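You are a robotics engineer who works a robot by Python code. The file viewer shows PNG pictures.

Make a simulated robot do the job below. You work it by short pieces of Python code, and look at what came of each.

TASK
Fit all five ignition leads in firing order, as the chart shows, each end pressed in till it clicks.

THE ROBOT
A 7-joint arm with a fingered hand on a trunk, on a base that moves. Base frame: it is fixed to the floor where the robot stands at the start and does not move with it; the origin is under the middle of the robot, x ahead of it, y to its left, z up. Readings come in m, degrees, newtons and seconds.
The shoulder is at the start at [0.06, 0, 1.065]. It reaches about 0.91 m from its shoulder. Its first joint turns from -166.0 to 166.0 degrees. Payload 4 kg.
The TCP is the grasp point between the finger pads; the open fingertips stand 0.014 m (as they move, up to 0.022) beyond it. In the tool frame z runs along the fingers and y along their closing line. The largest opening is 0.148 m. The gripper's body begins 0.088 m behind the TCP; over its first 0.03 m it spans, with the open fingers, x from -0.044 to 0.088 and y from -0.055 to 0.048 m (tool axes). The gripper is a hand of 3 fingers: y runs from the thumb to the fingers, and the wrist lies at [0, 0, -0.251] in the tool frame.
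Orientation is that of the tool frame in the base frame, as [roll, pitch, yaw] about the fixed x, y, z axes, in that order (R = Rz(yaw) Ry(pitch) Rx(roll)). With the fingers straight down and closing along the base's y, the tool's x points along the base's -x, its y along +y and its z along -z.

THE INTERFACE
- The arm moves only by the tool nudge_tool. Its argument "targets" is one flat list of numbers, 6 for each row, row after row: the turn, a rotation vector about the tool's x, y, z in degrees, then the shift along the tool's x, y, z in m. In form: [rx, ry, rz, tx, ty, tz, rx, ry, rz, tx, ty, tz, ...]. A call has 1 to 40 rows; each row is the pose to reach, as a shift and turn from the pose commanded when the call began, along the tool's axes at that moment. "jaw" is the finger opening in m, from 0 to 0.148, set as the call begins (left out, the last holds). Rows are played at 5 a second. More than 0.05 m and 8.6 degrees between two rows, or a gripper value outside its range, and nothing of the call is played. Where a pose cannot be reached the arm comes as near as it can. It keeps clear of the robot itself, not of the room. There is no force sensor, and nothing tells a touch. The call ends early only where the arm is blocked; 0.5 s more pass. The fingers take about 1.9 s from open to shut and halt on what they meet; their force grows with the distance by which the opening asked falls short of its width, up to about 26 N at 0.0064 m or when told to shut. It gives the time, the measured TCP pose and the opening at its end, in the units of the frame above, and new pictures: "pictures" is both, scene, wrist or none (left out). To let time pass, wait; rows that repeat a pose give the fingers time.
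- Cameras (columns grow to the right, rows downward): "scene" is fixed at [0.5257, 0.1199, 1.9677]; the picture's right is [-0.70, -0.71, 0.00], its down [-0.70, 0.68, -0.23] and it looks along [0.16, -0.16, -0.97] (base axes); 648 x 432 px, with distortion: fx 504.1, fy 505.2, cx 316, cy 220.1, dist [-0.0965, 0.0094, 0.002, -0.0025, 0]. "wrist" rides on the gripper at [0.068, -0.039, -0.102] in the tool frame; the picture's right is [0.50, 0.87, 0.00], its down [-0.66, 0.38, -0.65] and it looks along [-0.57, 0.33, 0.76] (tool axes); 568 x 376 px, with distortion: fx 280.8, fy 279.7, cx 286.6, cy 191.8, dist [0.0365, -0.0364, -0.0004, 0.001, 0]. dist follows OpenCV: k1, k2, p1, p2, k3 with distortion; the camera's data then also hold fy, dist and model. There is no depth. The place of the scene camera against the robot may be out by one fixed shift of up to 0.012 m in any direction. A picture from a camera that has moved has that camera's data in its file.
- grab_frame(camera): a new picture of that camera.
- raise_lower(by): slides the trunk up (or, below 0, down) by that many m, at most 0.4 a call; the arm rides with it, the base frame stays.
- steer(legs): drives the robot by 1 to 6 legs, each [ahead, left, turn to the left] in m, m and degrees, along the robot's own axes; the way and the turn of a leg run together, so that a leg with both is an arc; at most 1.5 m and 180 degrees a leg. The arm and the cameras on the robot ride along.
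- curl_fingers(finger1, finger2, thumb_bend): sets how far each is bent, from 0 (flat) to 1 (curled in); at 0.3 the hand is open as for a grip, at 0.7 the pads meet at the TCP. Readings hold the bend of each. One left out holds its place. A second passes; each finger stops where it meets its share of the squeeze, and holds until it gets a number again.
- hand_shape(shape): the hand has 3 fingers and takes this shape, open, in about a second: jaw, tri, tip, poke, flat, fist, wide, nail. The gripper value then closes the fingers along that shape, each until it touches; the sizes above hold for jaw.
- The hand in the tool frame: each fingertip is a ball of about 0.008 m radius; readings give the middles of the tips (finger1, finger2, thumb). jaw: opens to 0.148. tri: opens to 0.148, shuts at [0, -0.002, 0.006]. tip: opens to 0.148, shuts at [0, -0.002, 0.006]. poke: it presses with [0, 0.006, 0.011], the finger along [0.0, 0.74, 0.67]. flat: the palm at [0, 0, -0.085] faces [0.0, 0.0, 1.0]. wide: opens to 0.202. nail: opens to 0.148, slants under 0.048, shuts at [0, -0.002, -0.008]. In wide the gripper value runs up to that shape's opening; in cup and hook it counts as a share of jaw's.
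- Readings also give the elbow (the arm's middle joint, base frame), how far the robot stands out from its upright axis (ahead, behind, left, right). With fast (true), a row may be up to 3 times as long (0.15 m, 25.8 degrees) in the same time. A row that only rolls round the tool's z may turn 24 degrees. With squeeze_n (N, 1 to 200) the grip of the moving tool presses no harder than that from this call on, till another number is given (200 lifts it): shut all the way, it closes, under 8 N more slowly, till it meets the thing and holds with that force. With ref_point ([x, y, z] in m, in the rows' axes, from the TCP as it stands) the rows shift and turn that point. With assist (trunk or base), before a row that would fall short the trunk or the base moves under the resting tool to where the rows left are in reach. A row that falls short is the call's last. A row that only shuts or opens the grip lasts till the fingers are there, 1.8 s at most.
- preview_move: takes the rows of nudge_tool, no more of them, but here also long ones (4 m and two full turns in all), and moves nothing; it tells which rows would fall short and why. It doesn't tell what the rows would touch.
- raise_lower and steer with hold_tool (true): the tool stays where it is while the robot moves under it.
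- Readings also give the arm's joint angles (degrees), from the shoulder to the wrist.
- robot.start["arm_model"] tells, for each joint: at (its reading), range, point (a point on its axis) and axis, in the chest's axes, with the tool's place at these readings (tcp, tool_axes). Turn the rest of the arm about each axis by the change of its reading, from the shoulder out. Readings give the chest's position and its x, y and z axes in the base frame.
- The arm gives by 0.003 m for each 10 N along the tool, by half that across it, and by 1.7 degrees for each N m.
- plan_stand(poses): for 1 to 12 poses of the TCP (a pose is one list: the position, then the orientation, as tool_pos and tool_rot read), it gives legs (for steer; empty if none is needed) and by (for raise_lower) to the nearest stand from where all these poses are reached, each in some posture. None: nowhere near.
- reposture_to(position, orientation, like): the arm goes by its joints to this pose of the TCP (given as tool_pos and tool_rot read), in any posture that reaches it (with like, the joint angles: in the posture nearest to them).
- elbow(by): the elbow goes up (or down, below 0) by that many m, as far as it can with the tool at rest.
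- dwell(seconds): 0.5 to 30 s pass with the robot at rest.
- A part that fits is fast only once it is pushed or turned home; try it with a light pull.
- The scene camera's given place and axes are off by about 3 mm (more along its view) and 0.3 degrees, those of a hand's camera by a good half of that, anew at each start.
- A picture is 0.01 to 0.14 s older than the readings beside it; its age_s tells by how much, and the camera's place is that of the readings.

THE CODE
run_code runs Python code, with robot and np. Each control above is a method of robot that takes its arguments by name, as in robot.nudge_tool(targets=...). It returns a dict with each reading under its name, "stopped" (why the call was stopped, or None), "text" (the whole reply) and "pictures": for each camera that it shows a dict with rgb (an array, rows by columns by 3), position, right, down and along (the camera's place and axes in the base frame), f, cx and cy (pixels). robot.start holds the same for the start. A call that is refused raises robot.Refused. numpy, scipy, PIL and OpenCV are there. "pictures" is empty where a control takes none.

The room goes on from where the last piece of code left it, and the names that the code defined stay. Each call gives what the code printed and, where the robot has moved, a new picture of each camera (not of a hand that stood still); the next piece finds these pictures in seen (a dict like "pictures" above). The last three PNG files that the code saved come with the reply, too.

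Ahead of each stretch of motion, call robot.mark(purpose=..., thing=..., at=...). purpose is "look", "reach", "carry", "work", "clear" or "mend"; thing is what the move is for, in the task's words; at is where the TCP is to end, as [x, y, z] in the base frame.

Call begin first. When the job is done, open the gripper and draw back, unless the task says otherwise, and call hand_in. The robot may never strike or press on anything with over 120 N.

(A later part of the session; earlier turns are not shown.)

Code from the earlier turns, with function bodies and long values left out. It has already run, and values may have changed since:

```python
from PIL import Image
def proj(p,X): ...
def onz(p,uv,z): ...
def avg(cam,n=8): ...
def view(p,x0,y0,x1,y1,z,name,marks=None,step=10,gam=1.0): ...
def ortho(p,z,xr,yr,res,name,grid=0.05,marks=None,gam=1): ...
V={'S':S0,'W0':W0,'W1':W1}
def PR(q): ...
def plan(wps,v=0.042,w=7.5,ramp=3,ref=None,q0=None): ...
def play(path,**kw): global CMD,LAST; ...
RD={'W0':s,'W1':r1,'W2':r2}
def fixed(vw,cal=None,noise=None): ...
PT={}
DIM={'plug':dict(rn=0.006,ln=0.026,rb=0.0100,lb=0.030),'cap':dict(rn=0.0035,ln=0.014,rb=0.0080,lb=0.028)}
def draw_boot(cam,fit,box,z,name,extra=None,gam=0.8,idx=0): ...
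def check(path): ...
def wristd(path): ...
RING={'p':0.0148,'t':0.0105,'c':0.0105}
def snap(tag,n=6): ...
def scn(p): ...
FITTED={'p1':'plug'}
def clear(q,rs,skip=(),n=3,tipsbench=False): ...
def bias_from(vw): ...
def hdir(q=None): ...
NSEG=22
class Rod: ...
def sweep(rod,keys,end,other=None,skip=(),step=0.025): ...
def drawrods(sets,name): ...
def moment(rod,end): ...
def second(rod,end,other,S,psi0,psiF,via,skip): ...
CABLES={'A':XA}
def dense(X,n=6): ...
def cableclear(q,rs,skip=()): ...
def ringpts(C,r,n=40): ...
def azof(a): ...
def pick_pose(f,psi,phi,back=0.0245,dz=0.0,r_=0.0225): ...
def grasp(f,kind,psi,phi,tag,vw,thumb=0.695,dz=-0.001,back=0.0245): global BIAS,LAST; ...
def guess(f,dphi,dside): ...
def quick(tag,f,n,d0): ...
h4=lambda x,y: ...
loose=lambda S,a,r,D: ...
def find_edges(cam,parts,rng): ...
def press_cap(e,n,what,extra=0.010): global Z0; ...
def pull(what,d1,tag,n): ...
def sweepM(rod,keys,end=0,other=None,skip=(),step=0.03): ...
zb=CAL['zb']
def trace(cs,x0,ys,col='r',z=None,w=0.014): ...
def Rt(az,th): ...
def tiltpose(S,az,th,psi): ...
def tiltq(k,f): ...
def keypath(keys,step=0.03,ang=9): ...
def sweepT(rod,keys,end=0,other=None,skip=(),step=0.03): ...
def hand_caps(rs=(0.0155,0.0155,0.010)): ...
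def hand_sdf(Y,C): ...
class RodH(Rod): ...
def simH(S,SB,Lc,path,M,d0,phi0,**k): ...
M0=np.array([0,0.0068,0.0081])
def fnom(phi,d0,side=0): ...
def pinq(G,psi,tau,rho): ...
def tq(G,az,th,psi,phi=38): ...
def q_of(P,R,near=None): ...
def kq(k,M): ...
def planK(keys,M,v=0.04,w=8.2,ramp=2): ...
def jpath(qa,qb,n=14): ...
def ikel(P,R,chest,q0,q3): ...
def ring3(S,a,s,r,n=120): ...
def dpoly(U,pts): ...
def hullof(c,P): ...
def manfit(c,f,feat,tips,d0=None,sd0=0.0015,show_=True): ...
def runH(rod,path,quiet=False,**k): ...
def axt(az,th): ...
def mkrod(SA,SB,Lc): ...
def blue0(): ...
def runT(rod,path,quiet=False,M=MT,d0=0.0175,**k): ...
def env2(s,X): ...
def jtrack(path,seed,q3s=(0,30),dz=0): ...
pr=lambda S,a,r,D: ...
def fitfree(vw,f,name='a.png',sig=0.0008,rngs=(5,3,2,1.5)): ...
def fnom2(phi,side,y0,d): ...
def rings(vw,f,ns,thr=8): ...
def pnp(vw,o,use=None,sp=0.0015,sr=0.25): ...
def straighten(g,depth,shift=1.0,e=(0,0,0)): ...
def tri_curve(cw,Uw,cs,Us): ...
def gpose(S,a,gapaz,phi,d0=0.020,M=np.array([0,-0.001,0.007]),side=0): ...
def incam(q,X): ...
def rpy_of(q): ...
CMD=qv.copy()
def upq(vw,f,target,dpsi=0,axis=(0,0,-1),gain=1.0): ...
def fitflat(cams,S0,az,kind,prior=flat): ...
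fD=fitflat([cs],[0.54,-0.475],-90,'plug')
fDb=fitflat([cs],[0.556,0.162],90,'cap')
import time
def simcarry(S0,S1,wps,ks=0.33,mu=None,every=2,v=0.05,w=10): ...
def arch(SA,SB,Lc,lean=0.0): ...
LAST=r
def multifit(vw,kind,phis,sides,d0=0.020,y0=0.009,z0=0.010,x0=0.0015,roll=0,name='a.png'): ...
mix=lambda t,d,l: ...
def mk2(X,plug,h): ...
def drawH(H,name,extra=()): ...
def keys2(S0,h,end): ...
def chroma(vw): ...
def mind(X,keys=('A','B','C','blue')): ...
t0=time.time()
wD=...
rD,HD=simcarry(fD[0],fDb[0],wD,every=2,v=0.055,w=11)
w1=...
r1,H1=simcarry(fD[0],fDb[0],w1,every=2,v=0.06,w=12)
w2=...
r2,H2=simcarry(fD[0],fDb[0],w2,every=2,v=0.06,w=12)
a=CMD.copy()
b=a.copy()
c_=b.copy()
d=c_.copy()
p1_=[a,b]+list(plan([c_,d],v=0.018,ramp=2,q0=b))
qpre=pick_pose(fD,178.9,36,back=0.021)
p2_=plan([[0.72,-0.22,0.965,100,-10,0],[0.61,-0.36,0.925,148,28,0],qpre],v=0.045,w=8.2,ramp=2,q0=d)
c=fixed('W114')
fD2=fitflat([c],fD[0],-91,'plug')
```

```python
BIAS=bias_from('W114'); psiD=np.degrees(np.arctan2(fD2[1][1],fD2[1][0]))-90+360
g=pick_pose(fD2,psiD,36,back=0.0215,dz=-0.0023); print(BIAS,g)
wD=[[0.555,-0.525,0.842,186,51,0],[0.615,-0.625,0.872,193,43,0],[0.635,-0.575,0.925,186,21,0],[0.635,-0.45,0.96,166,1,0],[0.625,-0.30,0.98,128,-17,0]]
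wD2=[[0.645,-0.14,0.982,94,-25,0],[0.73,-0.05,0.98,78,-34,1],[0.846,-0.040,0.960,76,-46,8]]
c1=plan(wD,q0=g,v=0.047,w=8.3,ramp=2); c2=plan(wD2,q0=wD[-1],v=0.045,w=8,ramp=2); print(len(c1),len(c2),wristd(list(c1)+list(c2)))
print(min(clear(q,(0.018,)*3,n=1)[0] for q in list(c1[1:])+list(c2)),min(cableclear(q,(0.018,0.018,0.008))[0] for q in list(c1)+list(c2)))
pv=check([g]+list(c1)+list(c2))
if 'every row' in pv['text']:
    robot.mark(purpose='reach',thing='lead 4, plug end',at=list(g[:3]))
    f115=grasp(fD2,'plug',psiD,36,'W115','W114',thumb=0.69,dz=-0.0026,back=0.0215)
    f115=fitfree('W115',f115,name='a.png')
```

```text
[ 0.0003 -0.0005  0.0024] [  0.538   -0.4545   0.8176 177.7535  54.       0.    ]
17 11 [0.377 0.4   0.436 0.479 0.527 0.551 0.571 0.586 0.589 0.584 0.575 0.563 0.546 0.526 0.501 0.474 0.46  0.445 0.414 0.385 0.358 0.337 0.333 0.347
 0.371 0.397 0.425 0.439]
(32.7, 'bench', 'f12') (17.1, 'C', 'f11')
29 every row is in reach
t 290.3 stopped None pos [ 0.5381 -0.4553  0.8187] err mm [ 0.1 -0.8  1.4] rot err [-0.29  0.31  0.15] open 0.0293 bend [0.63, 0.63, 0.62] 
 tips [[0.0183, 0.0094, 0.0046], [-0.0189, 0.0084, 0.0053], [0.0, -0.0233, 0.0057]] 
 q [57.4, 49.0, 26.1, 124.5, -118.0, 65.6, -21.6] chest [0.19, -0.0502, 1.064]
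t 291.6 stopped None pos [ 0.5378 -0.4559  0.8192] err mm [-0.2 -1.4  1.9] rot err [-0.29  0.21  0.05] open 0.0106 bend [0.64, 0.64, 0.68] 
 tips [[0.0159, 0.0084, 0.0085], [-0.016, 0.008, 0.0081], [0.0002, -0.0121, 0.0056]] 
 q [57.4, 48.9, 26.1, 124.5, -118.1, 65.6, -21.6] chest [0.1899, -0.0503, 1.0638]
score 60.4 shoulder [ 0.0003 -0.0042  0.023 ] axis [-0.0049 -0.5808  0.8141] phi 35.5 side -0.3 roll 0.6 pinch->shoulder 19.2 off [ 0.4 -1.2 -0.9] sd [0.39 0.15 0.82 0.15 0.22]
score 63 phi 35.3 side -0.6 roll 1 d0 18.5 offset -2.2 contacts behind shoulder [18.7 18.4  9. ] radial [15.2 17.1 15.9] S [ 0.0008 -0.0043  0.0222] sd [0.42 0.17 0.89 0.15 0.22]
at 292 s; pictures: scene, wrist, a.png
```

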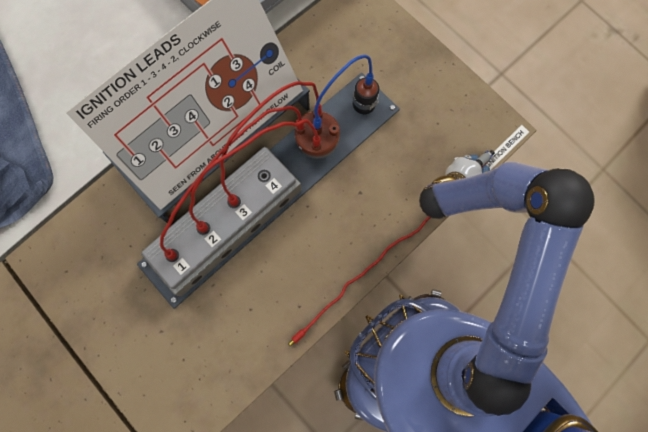

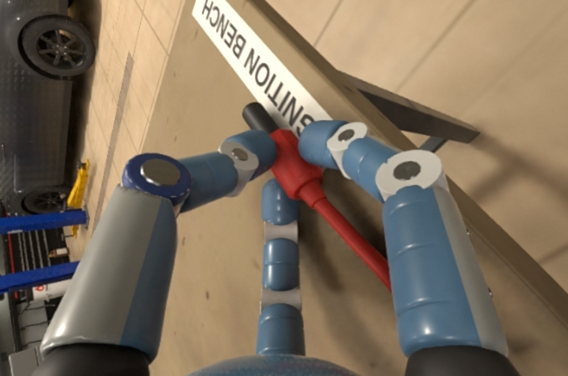

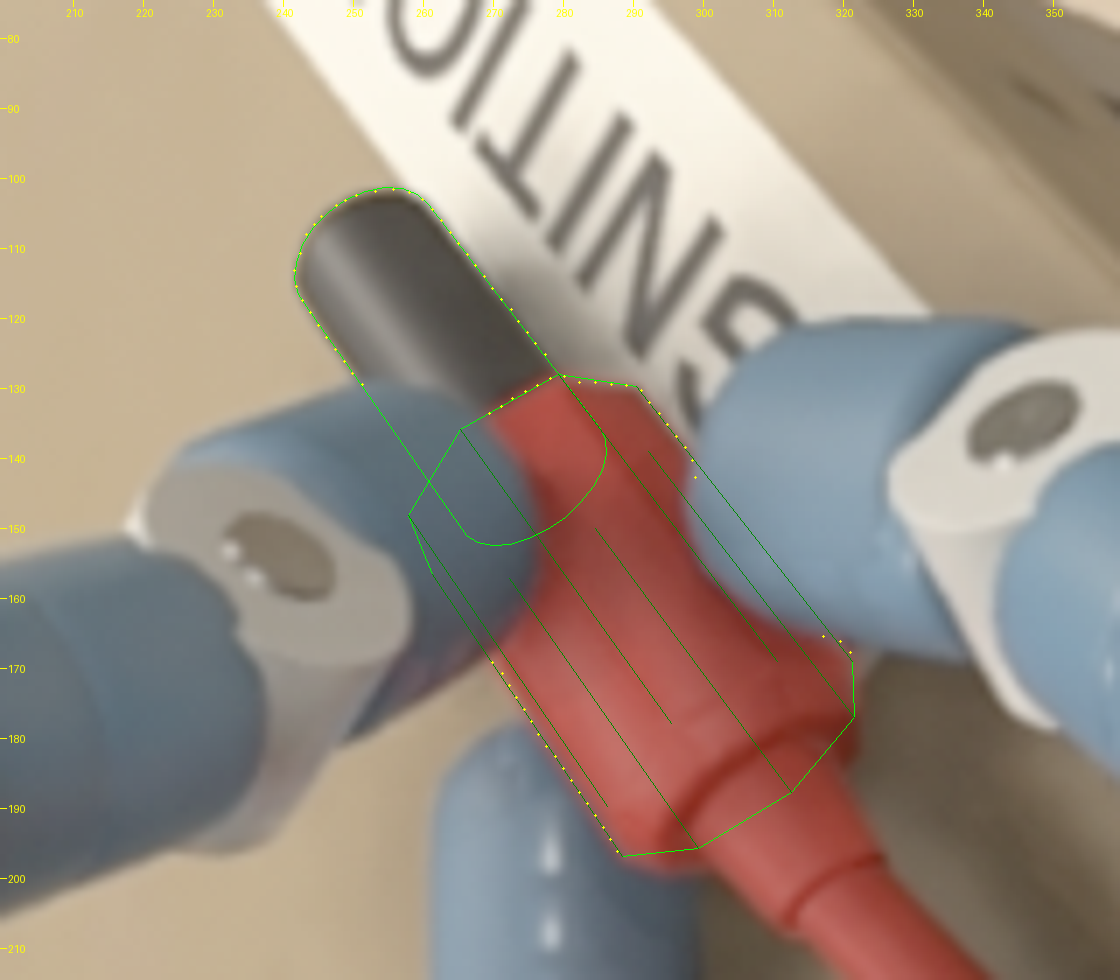

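```python
c1=plan([[0.541,-0.468,0.828,179.5,53.5,0]]+wD,v=0.047,w=8.3,ramp=2); print(len(c1))
robot.mark(purpose='carry',thing='lead 4, plug end',at=[0.846,-0.04,0.96])
play(c1)
snap('W116',2); S116=avg('scene',2)
view(S116,230,60,570,380,3.5,'b.png',step=20)
```

```text
17
t 295.5 stopped None pos [ 0.6244 -0.3015  0.9802] err mm [-0.6 -1.5  0.2] rot err [-0.17  0.38 -0.1 ] open 0.0098 bend [0.63, 0.62, 0.69] 
 tips [[0.0165, 0.0111, 0.008], [-0.0161, 0.0122, 0.0089], [0.0001, -0.0068, 0.0048]] 
 q [83.7, 27.8, 52.8, 104.6, -7.5, 53.0, -68.9] chest [0.1902, -0.0507, 1.0645]
at 296 s; pictures: scene, wrist, b.png
```

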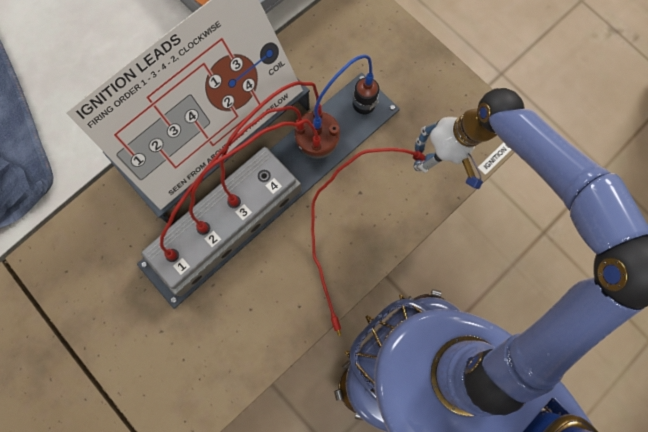

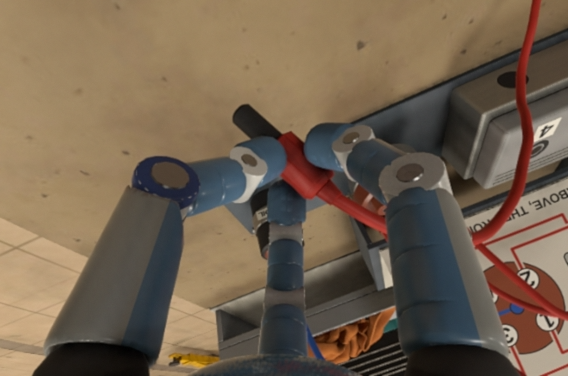

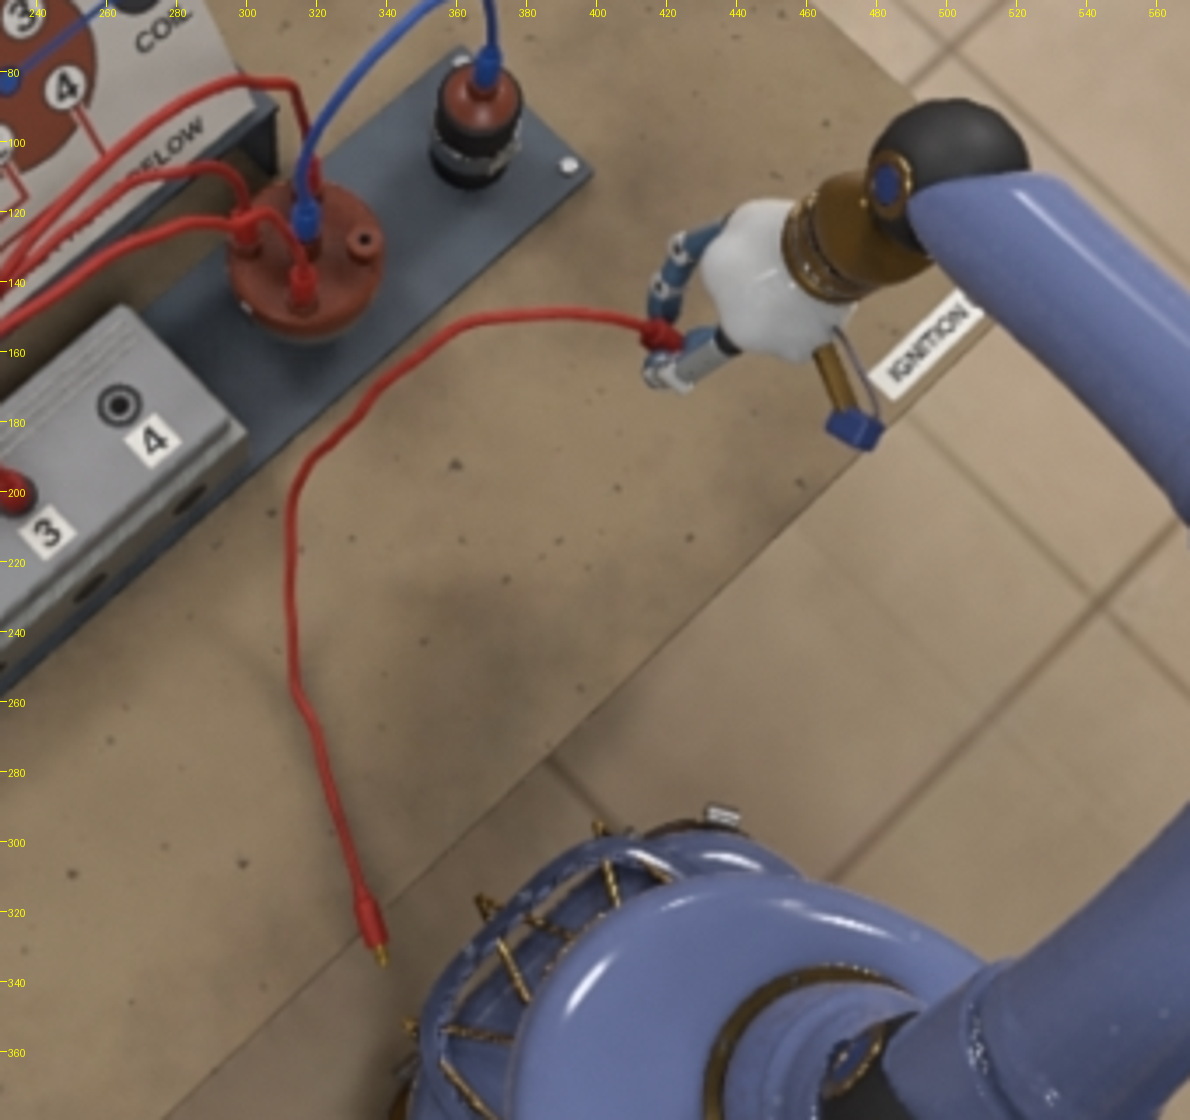

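```python
f116=multifit('W116','plug',(48,58),(0,),d0=0.019)
cs=scn(S116); U=np.array([(338.7,335),(336.5,326),(333,312),(325,287),(318,265),(313.5,256),(312.5,230),(312.5,205)],float); G=onz(cs,U,zb+0.005); print(np.round(G,3))
def simfrom(rod,q0,wps,every=2,v=0.05,w=10,ks=0.33):
    import copy; rod=copy.deepcopy(rod); pa=plan(wps,q0=q0,v=v,w=w,ramp=1); H=[]
    for i,q in enumerate(pa):
        o=rod.solveH(q,M0,0.020,38,kside=ks); H.append(rod.X.copy())
        if i%every==0 or i==len(pa)-1: print(i,np.round(q[:3],3),np.round(q[3:]),'phi %.0f side %.0f tilt %.0f az %.0f | cable az %.0f thumb %.0f'%(o['phi'],o['side'],o['tilt'],o['taz'],o['caz'],o['thumb']),np.round(o['tail'],3),o['touch'])
    return rod,H
rodN=mkrod(fD[0],fDb[0],0.56); X=HD[12].copy(); sh=(G[0]+ (G[2]-G[0])/np.linalg.norm(G[2]-G[0])*0.0124)-X[-1]; sh[2]=0; print('shift',sh)
X+=np.outer(np.clip(np.linspace(0,1,len(X))*1.8-0.1,0,1),sh); rodN.X=X
import copy
for k in vars(rD):
    if k!='X': setattr(rodN,k,copy.deepcopy(getattr(rD,k)))
print([k for k in vars(rD)])
```

```text
score 74 phi 55.6 side -0.4 roll 2 d0 18.8 offset 1.5 contacts behind shoulder [18.7 18.9  5.7] radial [15.9 16.9 14.9] S [ 0.0007 -0.003   0.0203] sd [0.33 0.13 0.68 0.18 0.33]
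[[ 0.493  0.079  0.806]
 [ 0.511  0.068  0.806]
 [ 0.539  0.052  0.806]
 [ 0.592  0.025  0.806]
 [ 0.639  0.001  0.806]
 [ 0.661 -0.006  0.806]
 [ 0.707 -0.047  0.806]
 [ 0.75  -0.09   0.806]]
shift [0.0247 0.0452 0.    ]
['l', 'ell', 'X', 'th', 'mu', 'm', 'vor', 'Lc', 'PRl', 'T', 'Yh', 'Nh']
at 296 s; pictures: a.png
```

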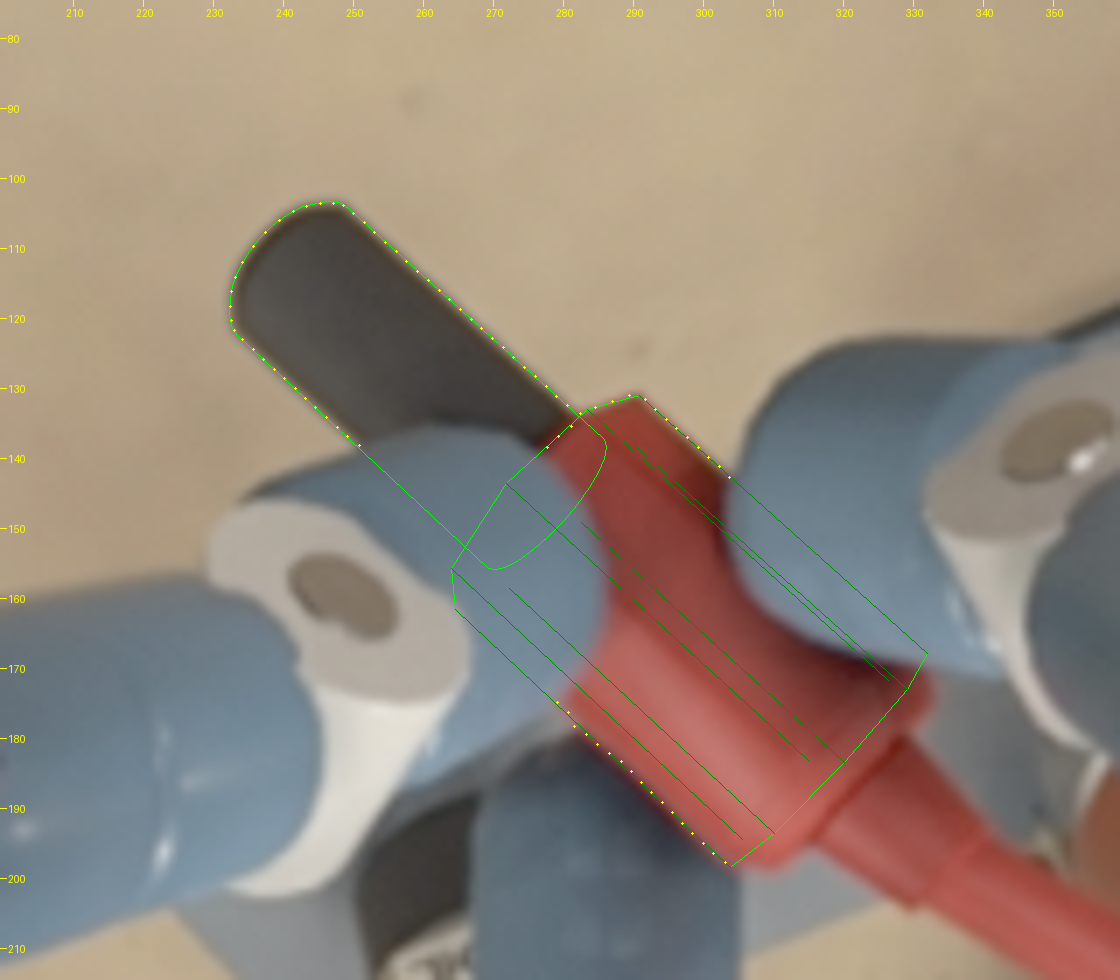

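```python
print(type(rD.PRl),[np.shape(x) for x in rD.PRl])
rodN.PRl=PR(CMD)
for i in range(2): o=rodN.solveH(CMD,M0,0.020,38,kside=0.33)
print(o['phi'],o['tail']); view(S116,230,60,570,380,3.5,'b.png',step=20,marks=proj(cs,dense(rodN.X,2)))
wa=[[0.645,-0.14,0.982,94,-25,0],[0.73,-0.05,0.98,78,-34,1],[0.846,-0.040,0.960,76,-48,8],[0.844,-0.040,0.935,76,-52,10]]
wb=[[0.635,-0.14,0.982,92,-24,0],[0.68,0.0,0.985,62,-30,0],[0.77,0.0,0.98,62,-40,5],[0.846,-0.038,0.960,70,-48,9],[0.844,-0.040,0.935,72,-52,10]]
print('a'); ra,Ha=simfrom(rodN,CMD,wa); print('b'); rb,Hb=simfrom(rodN,CMD,wb)
drawrods([(X,(255,180,180),1) for X in Ha[::2]]+[(Ha[-1],(200,0,0),3)]+[(X,(180,180,255),1) for X in Hb[::2]]+[(Hb[-1],(0,0,200),3)]+[(C_,(0,120,0),2) for k,C_ in CABLES.items()],'a.png')
```

```text
<class 'tuple'> [(3,), (3, 3)]
62.836595323703634 [0.5025 0.0717 0.8062]
a
0 [ 0.626 -0.26   0.981] [119. -18.   0.] phi 63 side -0 tilt 44 az 29 | cable az 110 thumb 17 [0.502 0.071 0.806] []
2 [ 0.637 -0.176  0.982] [101. -23.   0.] phi 63 side -1 tilt 41 az 12 | cable az 118 thumb 17 [0.501 0.07  0.806] []
4 [ 0.671 -0.094  0.982] [ 86. -28.   0.] phi 62 side -1 tilt 34 az -2 | cable az 136 thumb 16 [0.5   0.068 0.806] []
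6 [ 0.746 -0.048  0.979] [ 78. -36.   1.] phi 58 side -1 tilt 22 az -6 | cable az 155 thumb 13 [0.5   0.065 0.806] []
8 [ 0.836 -0.041  0.967] [ 76. -45.   6.] phi 59 side -4 tilt 18 az 22 | cable az 162 thumb 14 [0.5   0.064 0.806] []
9 [ 0.844 -0.04   0.935] [ 76. -52.  10.] phi 51 side -2 tilt 12 az 79 | cable az 162 thumb 9 [0.501 0.063 0.806] []
b
0 [ 0.626 -0.261  0.98 ] [119. -19.   0.] phi 63 side -0 tilt 44 az 29 | cable az 110 thumb 17 [0.502 0.071 0.806] []
2 [ 0.631 -0.18   0.981] [101. -22.   0.] phi 63 side -1 tilt 41 az 12 | cable az 117 thumb 17 [0.501 0.07  0.806] []
4 [ 0.641 -0.097  0.983] [ 83. -25.   0.] phi 63 side -1 tilt 38 az -6 | cable az 130 thumb 17 [0.5   0.069 0.806] []
6 [ 0.666 -0.011  0.985] [ 64. -28.   0.] phi 64 side -0 tilt 35 az -26 | cable az 154 thumb 17 [0.5   0.068 0.806] []
8 [0.753 0.    0.981] [ 62. -38.   4.] phi 67 side 3 tilt 29 az -28 | cable az 165 thumb 19 [0.5   0.067 0.806] []
10 [ 0.837 -0.03   0.968] [ 68. -46.   8.] phi 66 side 8 tilt 20 az -23 | cable az 166 thumb 19 [0.534 0.049 0.806] []
11 [ 0.844 -0.04   0.935] [ 72. -52.  10.] phi 56 side 8 tilt 5 az 2 | cable az 164 thumb 12 [0.541 0.046 0.806] []
at 296 s; pictures: b.png, a.png
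```

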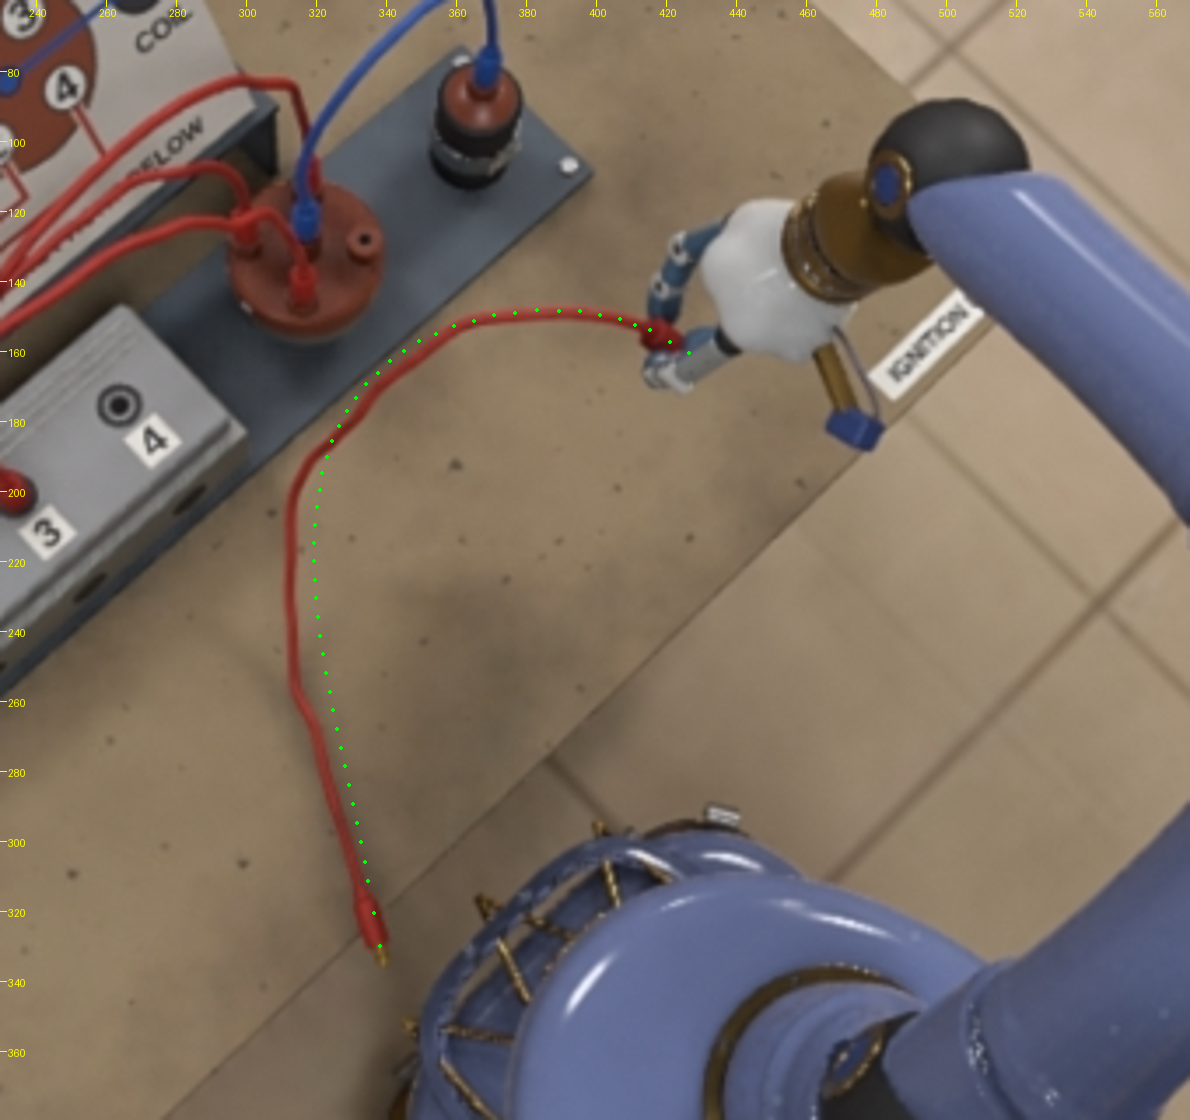

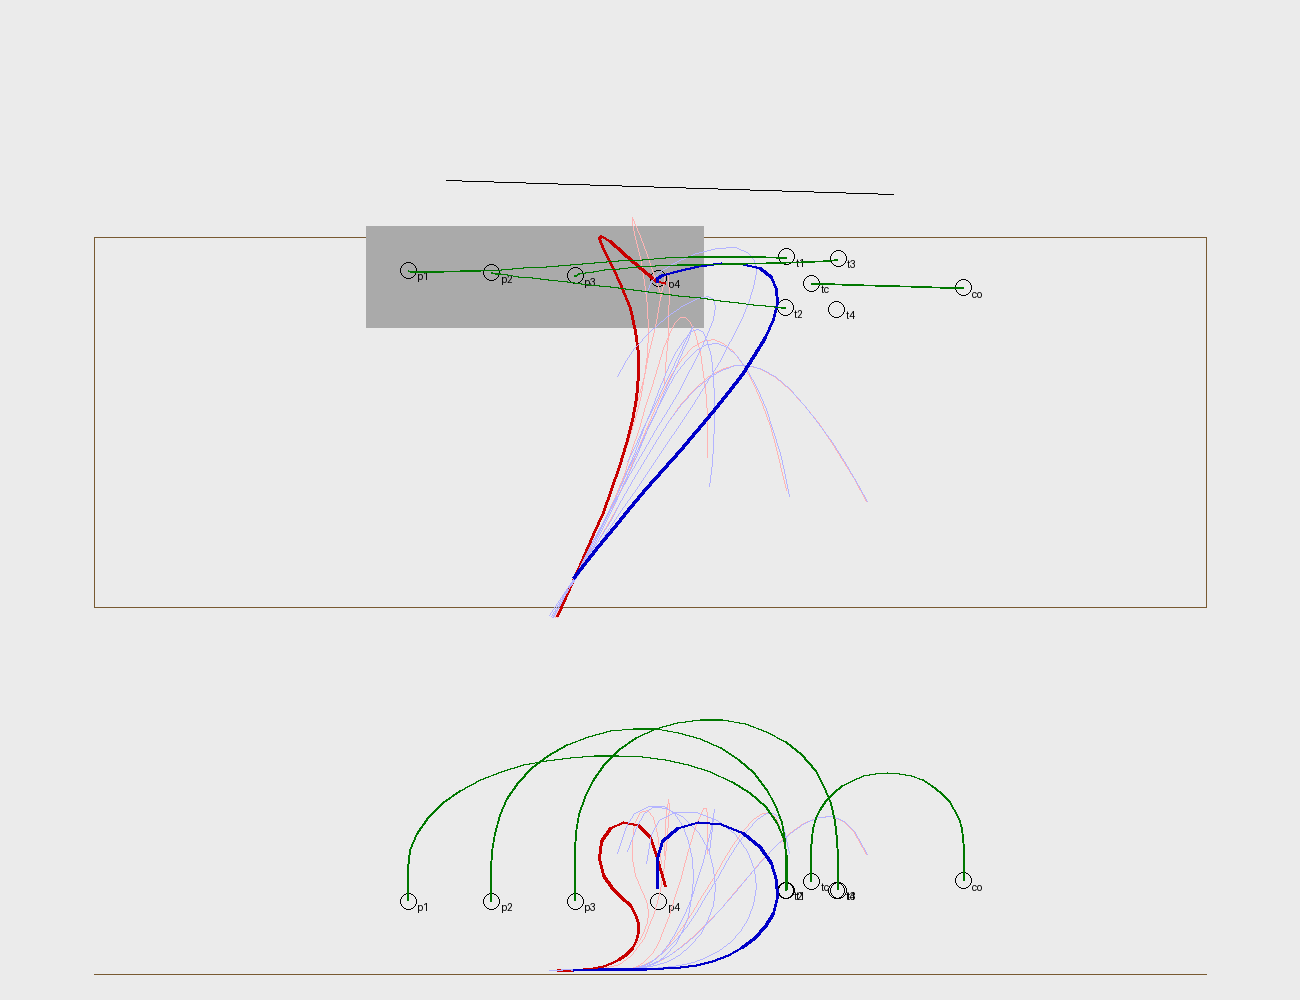

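```python
rod3=copy.deepcopy(rodN); w_=np.exp(-((np.linspace(0,1,len(rod3.X))-0.62)/0.25)**2); rod3.X+=np.outer(w_,[0.008,0.012,0])
wc=[[0.635,-0.14,0.982,90,-23,0],[0.67,0.02,0.985,50,-28,0],[0.755,0.02,0.982,46,-36,5],[0.812,-0.025,0.972,60,-44,8],[0.846,-0.040,0.962,74,-49,9]]
rc,Hc=simfrom(rod3,CMD,wc+[[0.844,-0.040,0.935,76,-52,10]])
drawrods([(X,(180,180,255),1) for X in Hc]+[(Hc[-1],(0,0,200),3)]+[(C_,(0,120,0),2) for k,C_ in CABLES.items()],'a.png')
c2=plan(wc,v=0.045,w=8.2,ramp=2); print(len(c2),wristd(c2))
print([cableclear(q,(0.019,0.019,0.008))[0] for q in c2[-7:]]); check(c2); jtrack(c2,LAST['joint angles'],q3s=(50,20))
```

```text
0 [ 0.626 -0.259  0.98 ] [118. -19.   0.] phi 63 side -1 tilt 44 az 29 | cable az 110 thumb 17 [0.503 0.072 0.806] []
2 [ 0.631 -0.179  0.981] [ 99. -22.   0.] phi 63 side -1 tilt 41 az 11 | cable az 117 thumb 17 [0.502 0.071 0.806] []
4 [ 0.639 -0.098  0.983] [ 80. -24.   0.] phi 63 side -1 tilt 39 az -8 | cable az 129 thumb 17 [0.501 0.07  0.806] []
6 [ 0.651 -0.015  0.984] [ 61. -26.   0.] phi 63 side -1 tilt 38 az -28 | cable az 151 thumb 17 [0.501 0.069 0.806] []
8 [0.711 0.02  0.984] [ 47. -32.   2.] phi 66 side 0 tilt 34 az -40 | cable az 167 thumb 19 [0.501 0.069 0.806] []
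10 [ 0.793 -0.007  0.976] [ 53. -41.   7.] phi 68 side 5 tilt 27 az -33 | cable az 165 thumb 20 [0.503 0.07  0.806] []
12 [ 0.841 -0.038  0.967] [ 71. -47.   9.] phi 62 side 8 tilt 14 az -20 | cable az 165 thumb 16 [0.545 0.045 0.806] []
13 [ 0.844 -0.04   0.935] [ 76. -52.  10.] phi 52 side 9 tilt 1 az 62 | cable az 164 thumb 10 [0.548 0.044 0.806] []
17 [0.444 0.413 0.384 0.36  0.34  0.328 0.325 0.334 0.351 0.377 0.414 0.455 0.472 0.459 0.448 0.439 0.434]
[(119.2, 'C', 'f11'), (76.2, 'C', 'f11'), (40.4, 'C', 'f11'), (25.6, 'C', 'f11'), (18.0, 'C', 'f11'), (15.9, 'C', 'f11'), (15.8, 'C', 'f11')]
17 every row is in reach
q3 50 max q4 134.0 err 0.0 
 q1 [82. 79. 70. 52. 32. 18. 14. 22. 27.] 
 q5 [  -2.   11.   16.   -7.  -39.  -58.  -75.  -92. -106.] 
 q6 [49. 38. 28. 24. 36. 57. 70. 59. 50.] 
 q7 [-69. -56. -35.  17.  77. 107. 107. 102. 102.]
q3 20 max q4 134.0 err 0.0 
 q1 [58. 52. 40. 22.  3. -7. -7. -0.  5.] 
 q5 [ 14.  20.  17. -10. -35. -47. -61. -80. -99.] 
 q6 [50. 39. 28. 24. 35. 49. 56. 44. 34.] 
 q7 [-82. -65. -36.  20.  73.  99. 101. 101. 107.]
at 300 s; pictures: scene, wrist, a.png
```

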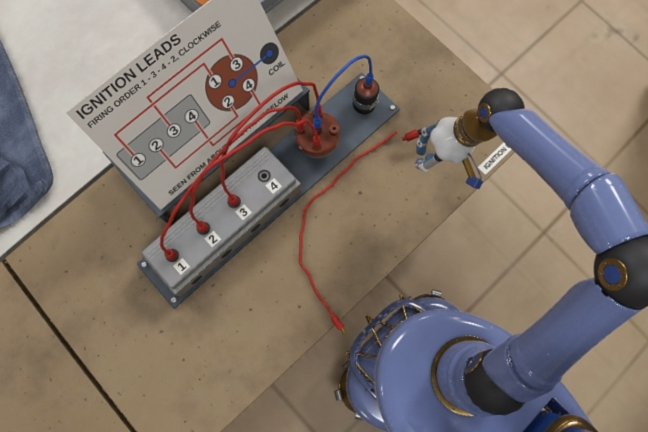

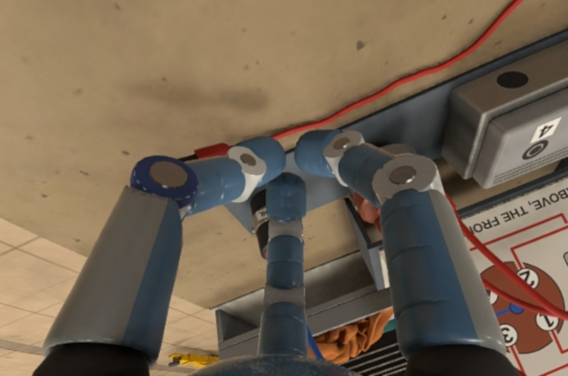

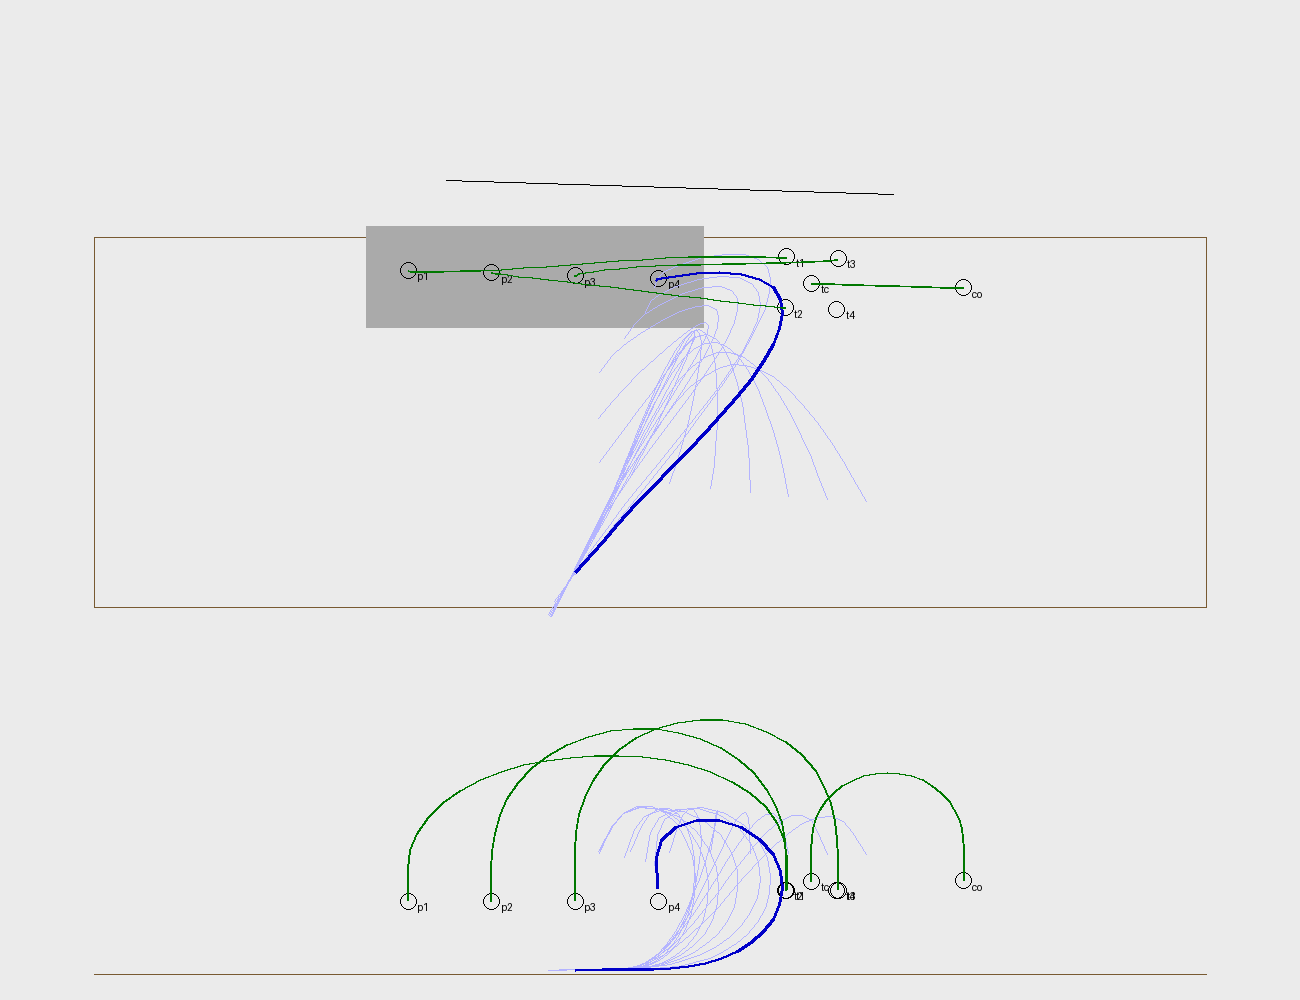

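```python
import inspect
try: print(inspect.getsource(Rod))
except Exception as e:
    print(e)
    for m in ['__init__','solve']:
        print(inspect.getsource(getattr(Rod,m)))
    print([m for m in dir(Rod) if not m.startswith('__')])
V['SD0']=avg('scene',10)
ortho(fixed('SD0'),zb+0.005,(0.42,0.95),(-0.55,0.35),0.0008,'a.png',gam=0.8)
snap('WD0',6); Image.fromarray(V['WD0']['rgb']).resize((1136,752),Image.BICUBIC).save('b.png')
print(DIM, M0, NSEG)
```

```text
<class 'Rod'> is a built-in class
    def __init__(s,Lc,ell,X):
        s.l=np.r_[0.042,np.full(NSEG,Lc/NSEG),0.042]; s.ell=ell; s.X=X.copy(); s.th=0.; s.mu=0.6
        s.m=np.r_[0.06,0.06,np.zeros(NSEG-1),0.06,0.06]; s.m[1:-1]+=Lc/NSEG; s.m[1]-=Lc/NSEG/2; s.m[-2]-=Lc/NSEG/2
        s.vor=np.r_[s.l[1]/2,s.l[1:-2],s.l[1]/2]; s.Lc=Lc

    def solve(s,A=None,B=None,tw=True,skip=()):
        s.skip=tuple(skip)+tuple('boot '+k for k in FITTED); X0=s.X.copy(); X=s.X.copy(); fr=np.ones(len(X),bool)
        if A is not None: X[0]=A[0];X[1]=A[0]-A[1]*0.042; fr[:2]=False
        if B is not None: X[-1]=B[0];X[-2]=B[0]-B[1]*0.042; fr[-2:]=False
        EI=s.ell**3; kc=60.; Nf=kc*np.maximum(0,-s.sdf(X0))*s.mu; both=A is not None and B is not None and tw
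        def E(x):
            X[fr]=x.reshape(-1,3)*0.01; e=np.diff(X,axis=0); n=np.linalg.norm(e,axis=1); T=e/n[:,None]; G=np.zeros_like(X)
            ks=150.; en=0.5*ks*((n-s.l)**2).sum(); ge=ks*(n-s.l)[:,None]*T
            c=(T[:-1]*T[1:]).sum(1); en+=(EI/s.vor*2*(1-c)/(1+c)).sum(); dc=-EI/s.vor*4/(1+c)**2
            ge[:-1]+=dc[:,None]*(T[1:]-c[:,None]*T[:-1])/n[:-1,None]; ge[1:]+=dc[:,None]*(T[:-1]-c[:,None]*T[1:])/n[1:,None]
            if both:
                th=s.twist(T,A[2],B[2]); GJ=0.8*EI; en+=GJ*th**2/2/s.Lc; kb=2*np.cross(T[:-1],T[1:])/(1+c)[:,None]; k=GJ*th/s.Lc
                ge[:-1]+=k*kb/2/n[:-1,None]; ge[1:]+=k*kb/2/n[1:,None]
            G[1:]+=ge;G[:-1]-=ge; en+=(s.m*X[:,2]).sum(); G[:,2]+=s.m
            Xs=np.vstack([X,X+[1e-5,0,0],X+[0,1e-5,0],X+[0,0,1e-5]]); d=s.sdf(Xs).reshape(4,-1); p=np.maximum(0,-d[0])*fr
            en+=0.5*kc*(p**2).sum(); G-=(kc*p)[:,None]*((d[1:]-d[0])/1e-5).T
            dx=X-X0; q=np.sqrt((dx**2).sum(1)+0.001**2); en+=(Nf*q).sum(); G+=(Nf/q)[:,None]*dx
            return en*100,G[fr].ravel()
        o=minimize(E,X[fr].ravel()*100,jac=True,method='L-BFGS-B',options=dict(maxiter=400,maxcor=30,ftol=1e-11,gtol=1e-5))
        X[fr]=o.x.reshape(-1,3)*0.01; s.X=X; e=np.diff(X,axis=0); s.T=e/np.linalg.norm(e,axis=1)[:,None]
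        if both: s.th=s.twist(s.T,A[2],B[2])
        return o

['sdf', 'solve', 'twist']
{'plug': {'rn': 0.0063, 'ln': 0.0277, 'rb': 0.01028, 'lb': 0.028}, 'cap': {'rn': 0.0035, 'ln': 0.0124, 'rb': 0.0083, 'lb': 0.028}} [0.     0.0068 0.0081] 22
at 300 s; pictures: a.png, b.png
```

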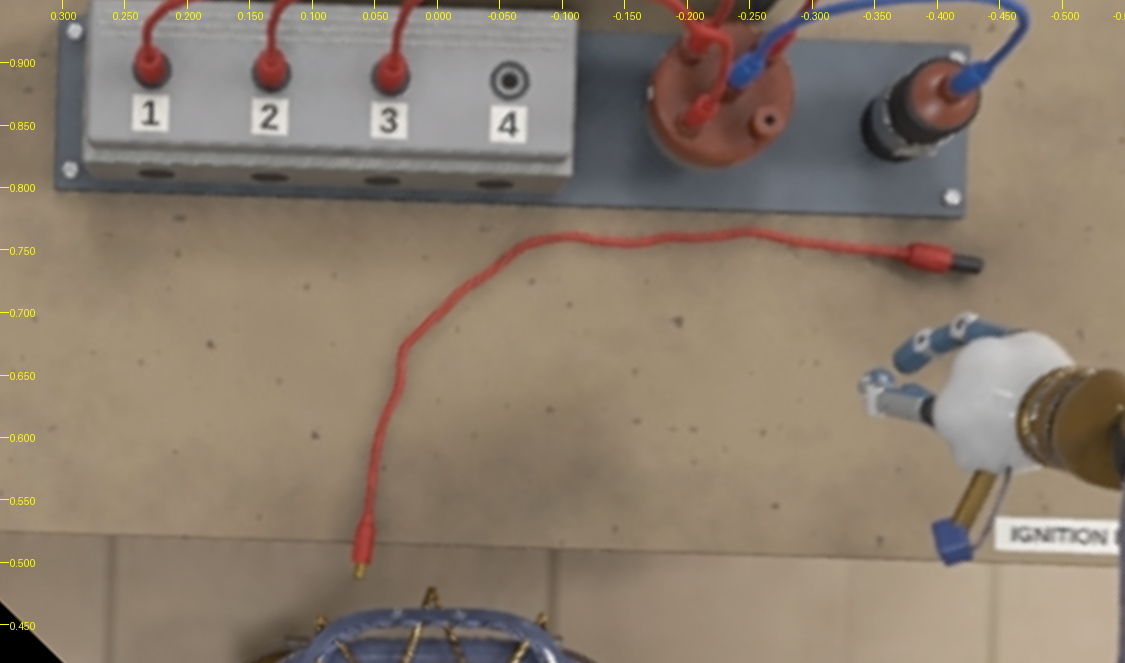

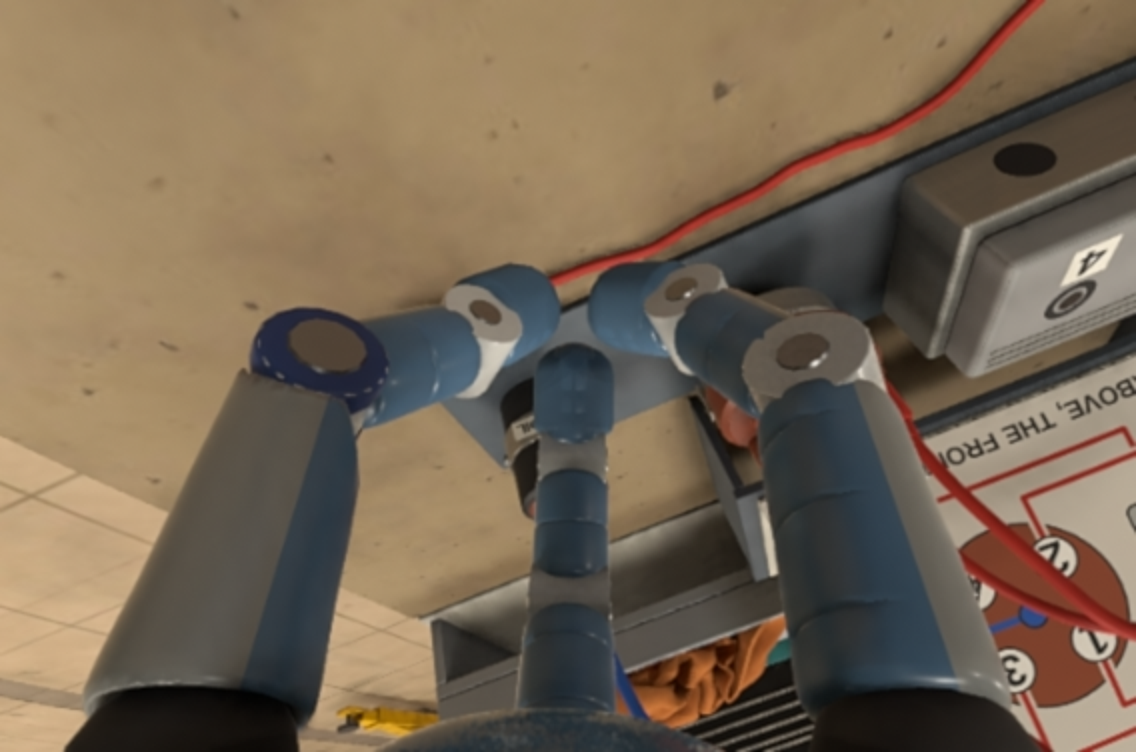

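```python
cs=fixed('SD0')
fD=fitflat([cs],np.array([0.742,-0.409]),-100,'plug')
u=proj(cs,fD[0]).astype(int); draw_boot(cs,fD,(u[0]-45,u[1]-40,u[0]+45,u[1]+45),10,'a.png')
fT=fitflat([cs],np.array([0.499,0.061]),175,'cap')
u=proj(cs,fT[0]).astype(int); draw_boot(cs,fT,(u[0]-45,u[1]-40,u[0]+45,u[1]+45),10,'b.png')
ortho(cs,zb+0.008,(0.68,0.90),(-0.50,-0.20),0.0003,'c.png',grid=0.02,gam=0.8)
```

```text
plug score 21 [ 0.7409 -0.4046  0.8103] az -100.0 slope -0.0 roll -2
cap score 15 [0.5008 0.0618 0.8085] az 171.1 slope -0.3 roll -1
at 300 s; pictures: a.png, b.png, c.png
```

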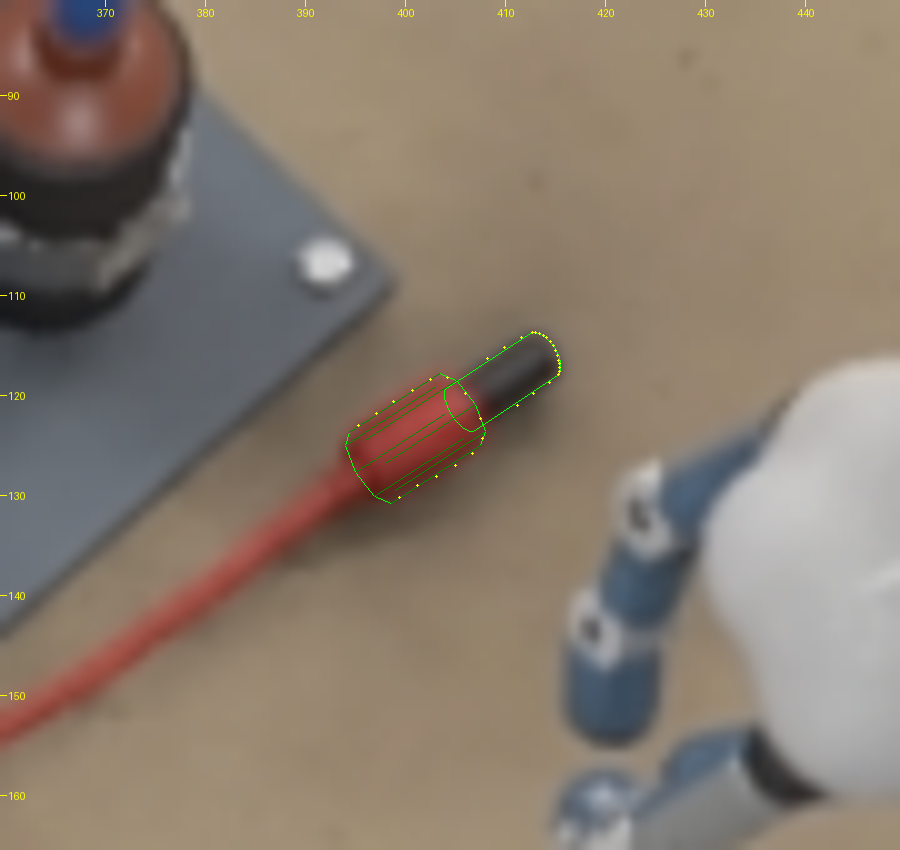

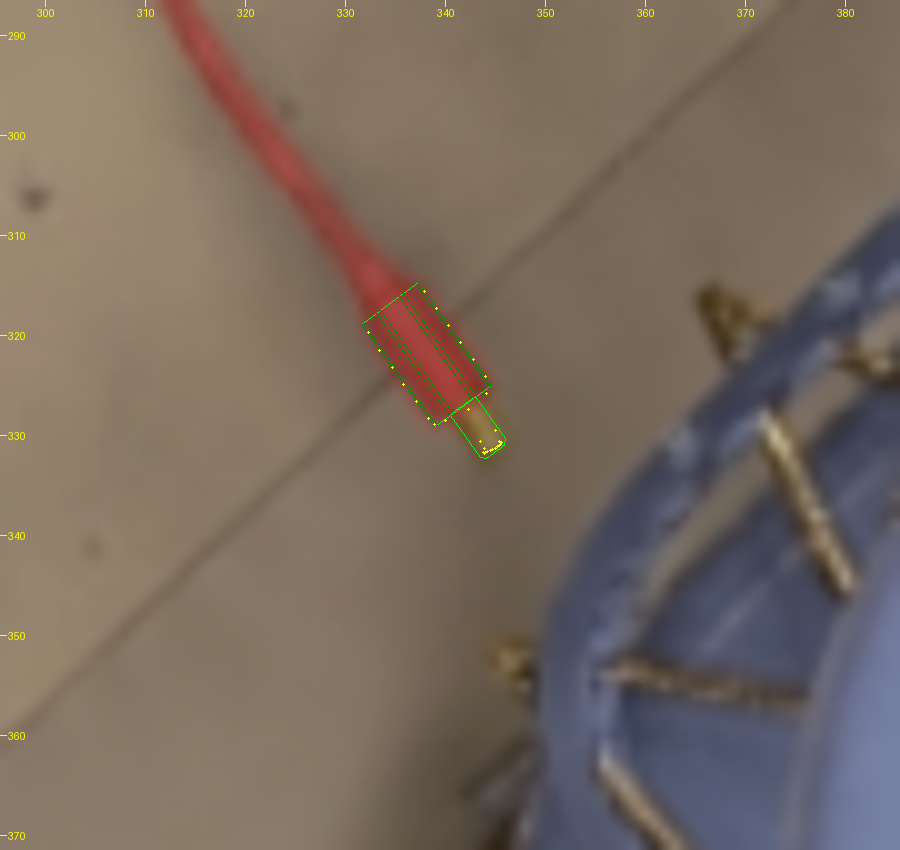

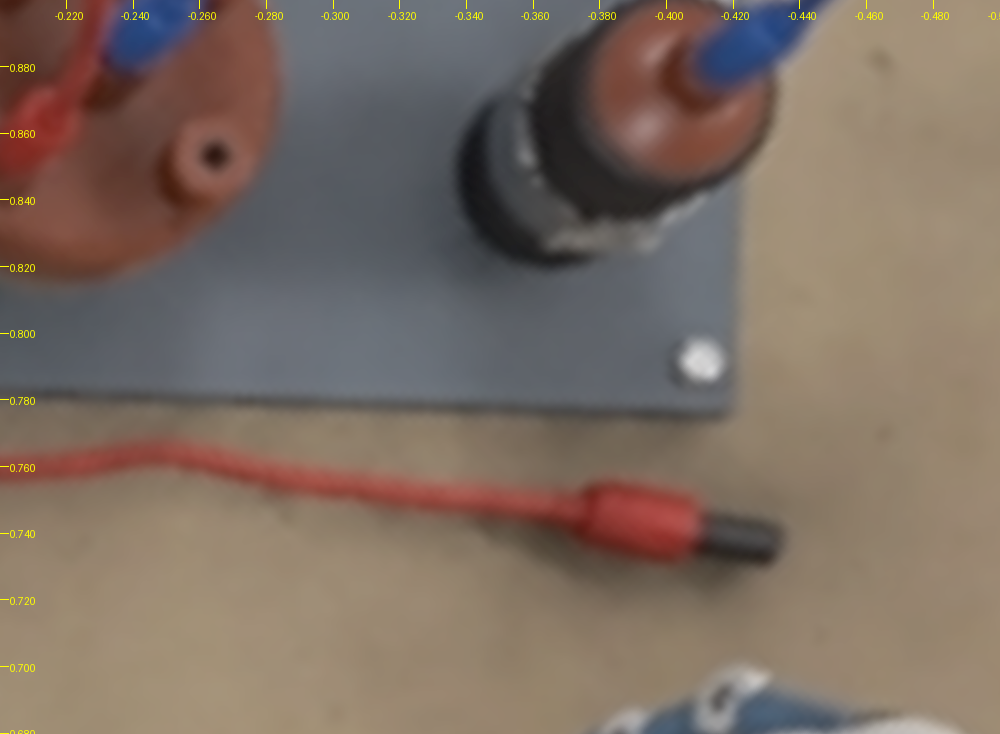

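```python
rows=[]
for k,r in RD.items():
    if r is None or 'fingertips' not in r or 'bend' not in r: continue
    t=np.array(r['fingertips']); b=r['bend']
    for i in range(3): rows.append((np.hypot(t[i,0],t[i,1]),t[i,2],b[i],i))
rows=np.array(rows); 
for lo in np.arange(0.004,0.09,0.003):
    m=(rows[:,0]>=lo)&(rows[:,0]<lo+0.003)
    if m.sum(): print('r %.1f z %.1f (sd %.1f) bend %.3f n %d'%(rows[m,0].mean()*1000,rows[m,1].mean()*1000,rows[m,1].std()*1000,rows[m,2].mean(),m.sum()))
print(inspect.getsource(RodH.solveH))
print(RING, FITTED)
```

```text
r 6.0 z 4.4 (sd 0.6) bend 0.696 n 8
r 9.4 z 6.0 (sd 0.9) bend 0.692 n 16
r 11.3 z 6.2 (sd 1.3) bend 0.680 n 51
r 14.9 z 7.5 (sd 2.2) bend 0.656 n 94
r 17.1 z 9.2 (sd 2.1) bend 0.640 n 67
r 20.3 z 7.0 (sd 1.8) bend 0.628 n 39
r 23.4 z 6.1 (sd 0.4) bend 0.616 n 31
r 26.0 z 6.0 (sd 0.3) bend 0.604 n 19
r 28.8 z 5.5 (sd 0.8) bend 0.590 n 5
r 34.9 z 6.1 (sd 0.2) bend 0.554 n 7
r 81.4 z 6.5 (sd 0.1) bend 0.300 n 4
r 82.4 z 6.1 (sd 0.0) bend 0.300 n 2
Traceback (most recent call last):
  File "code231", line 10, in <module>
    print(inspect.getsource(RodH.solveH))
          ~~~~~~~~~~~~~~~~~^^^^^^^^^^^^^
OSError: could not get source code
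at 300 s; pictures: none, as the robot has not moved
```

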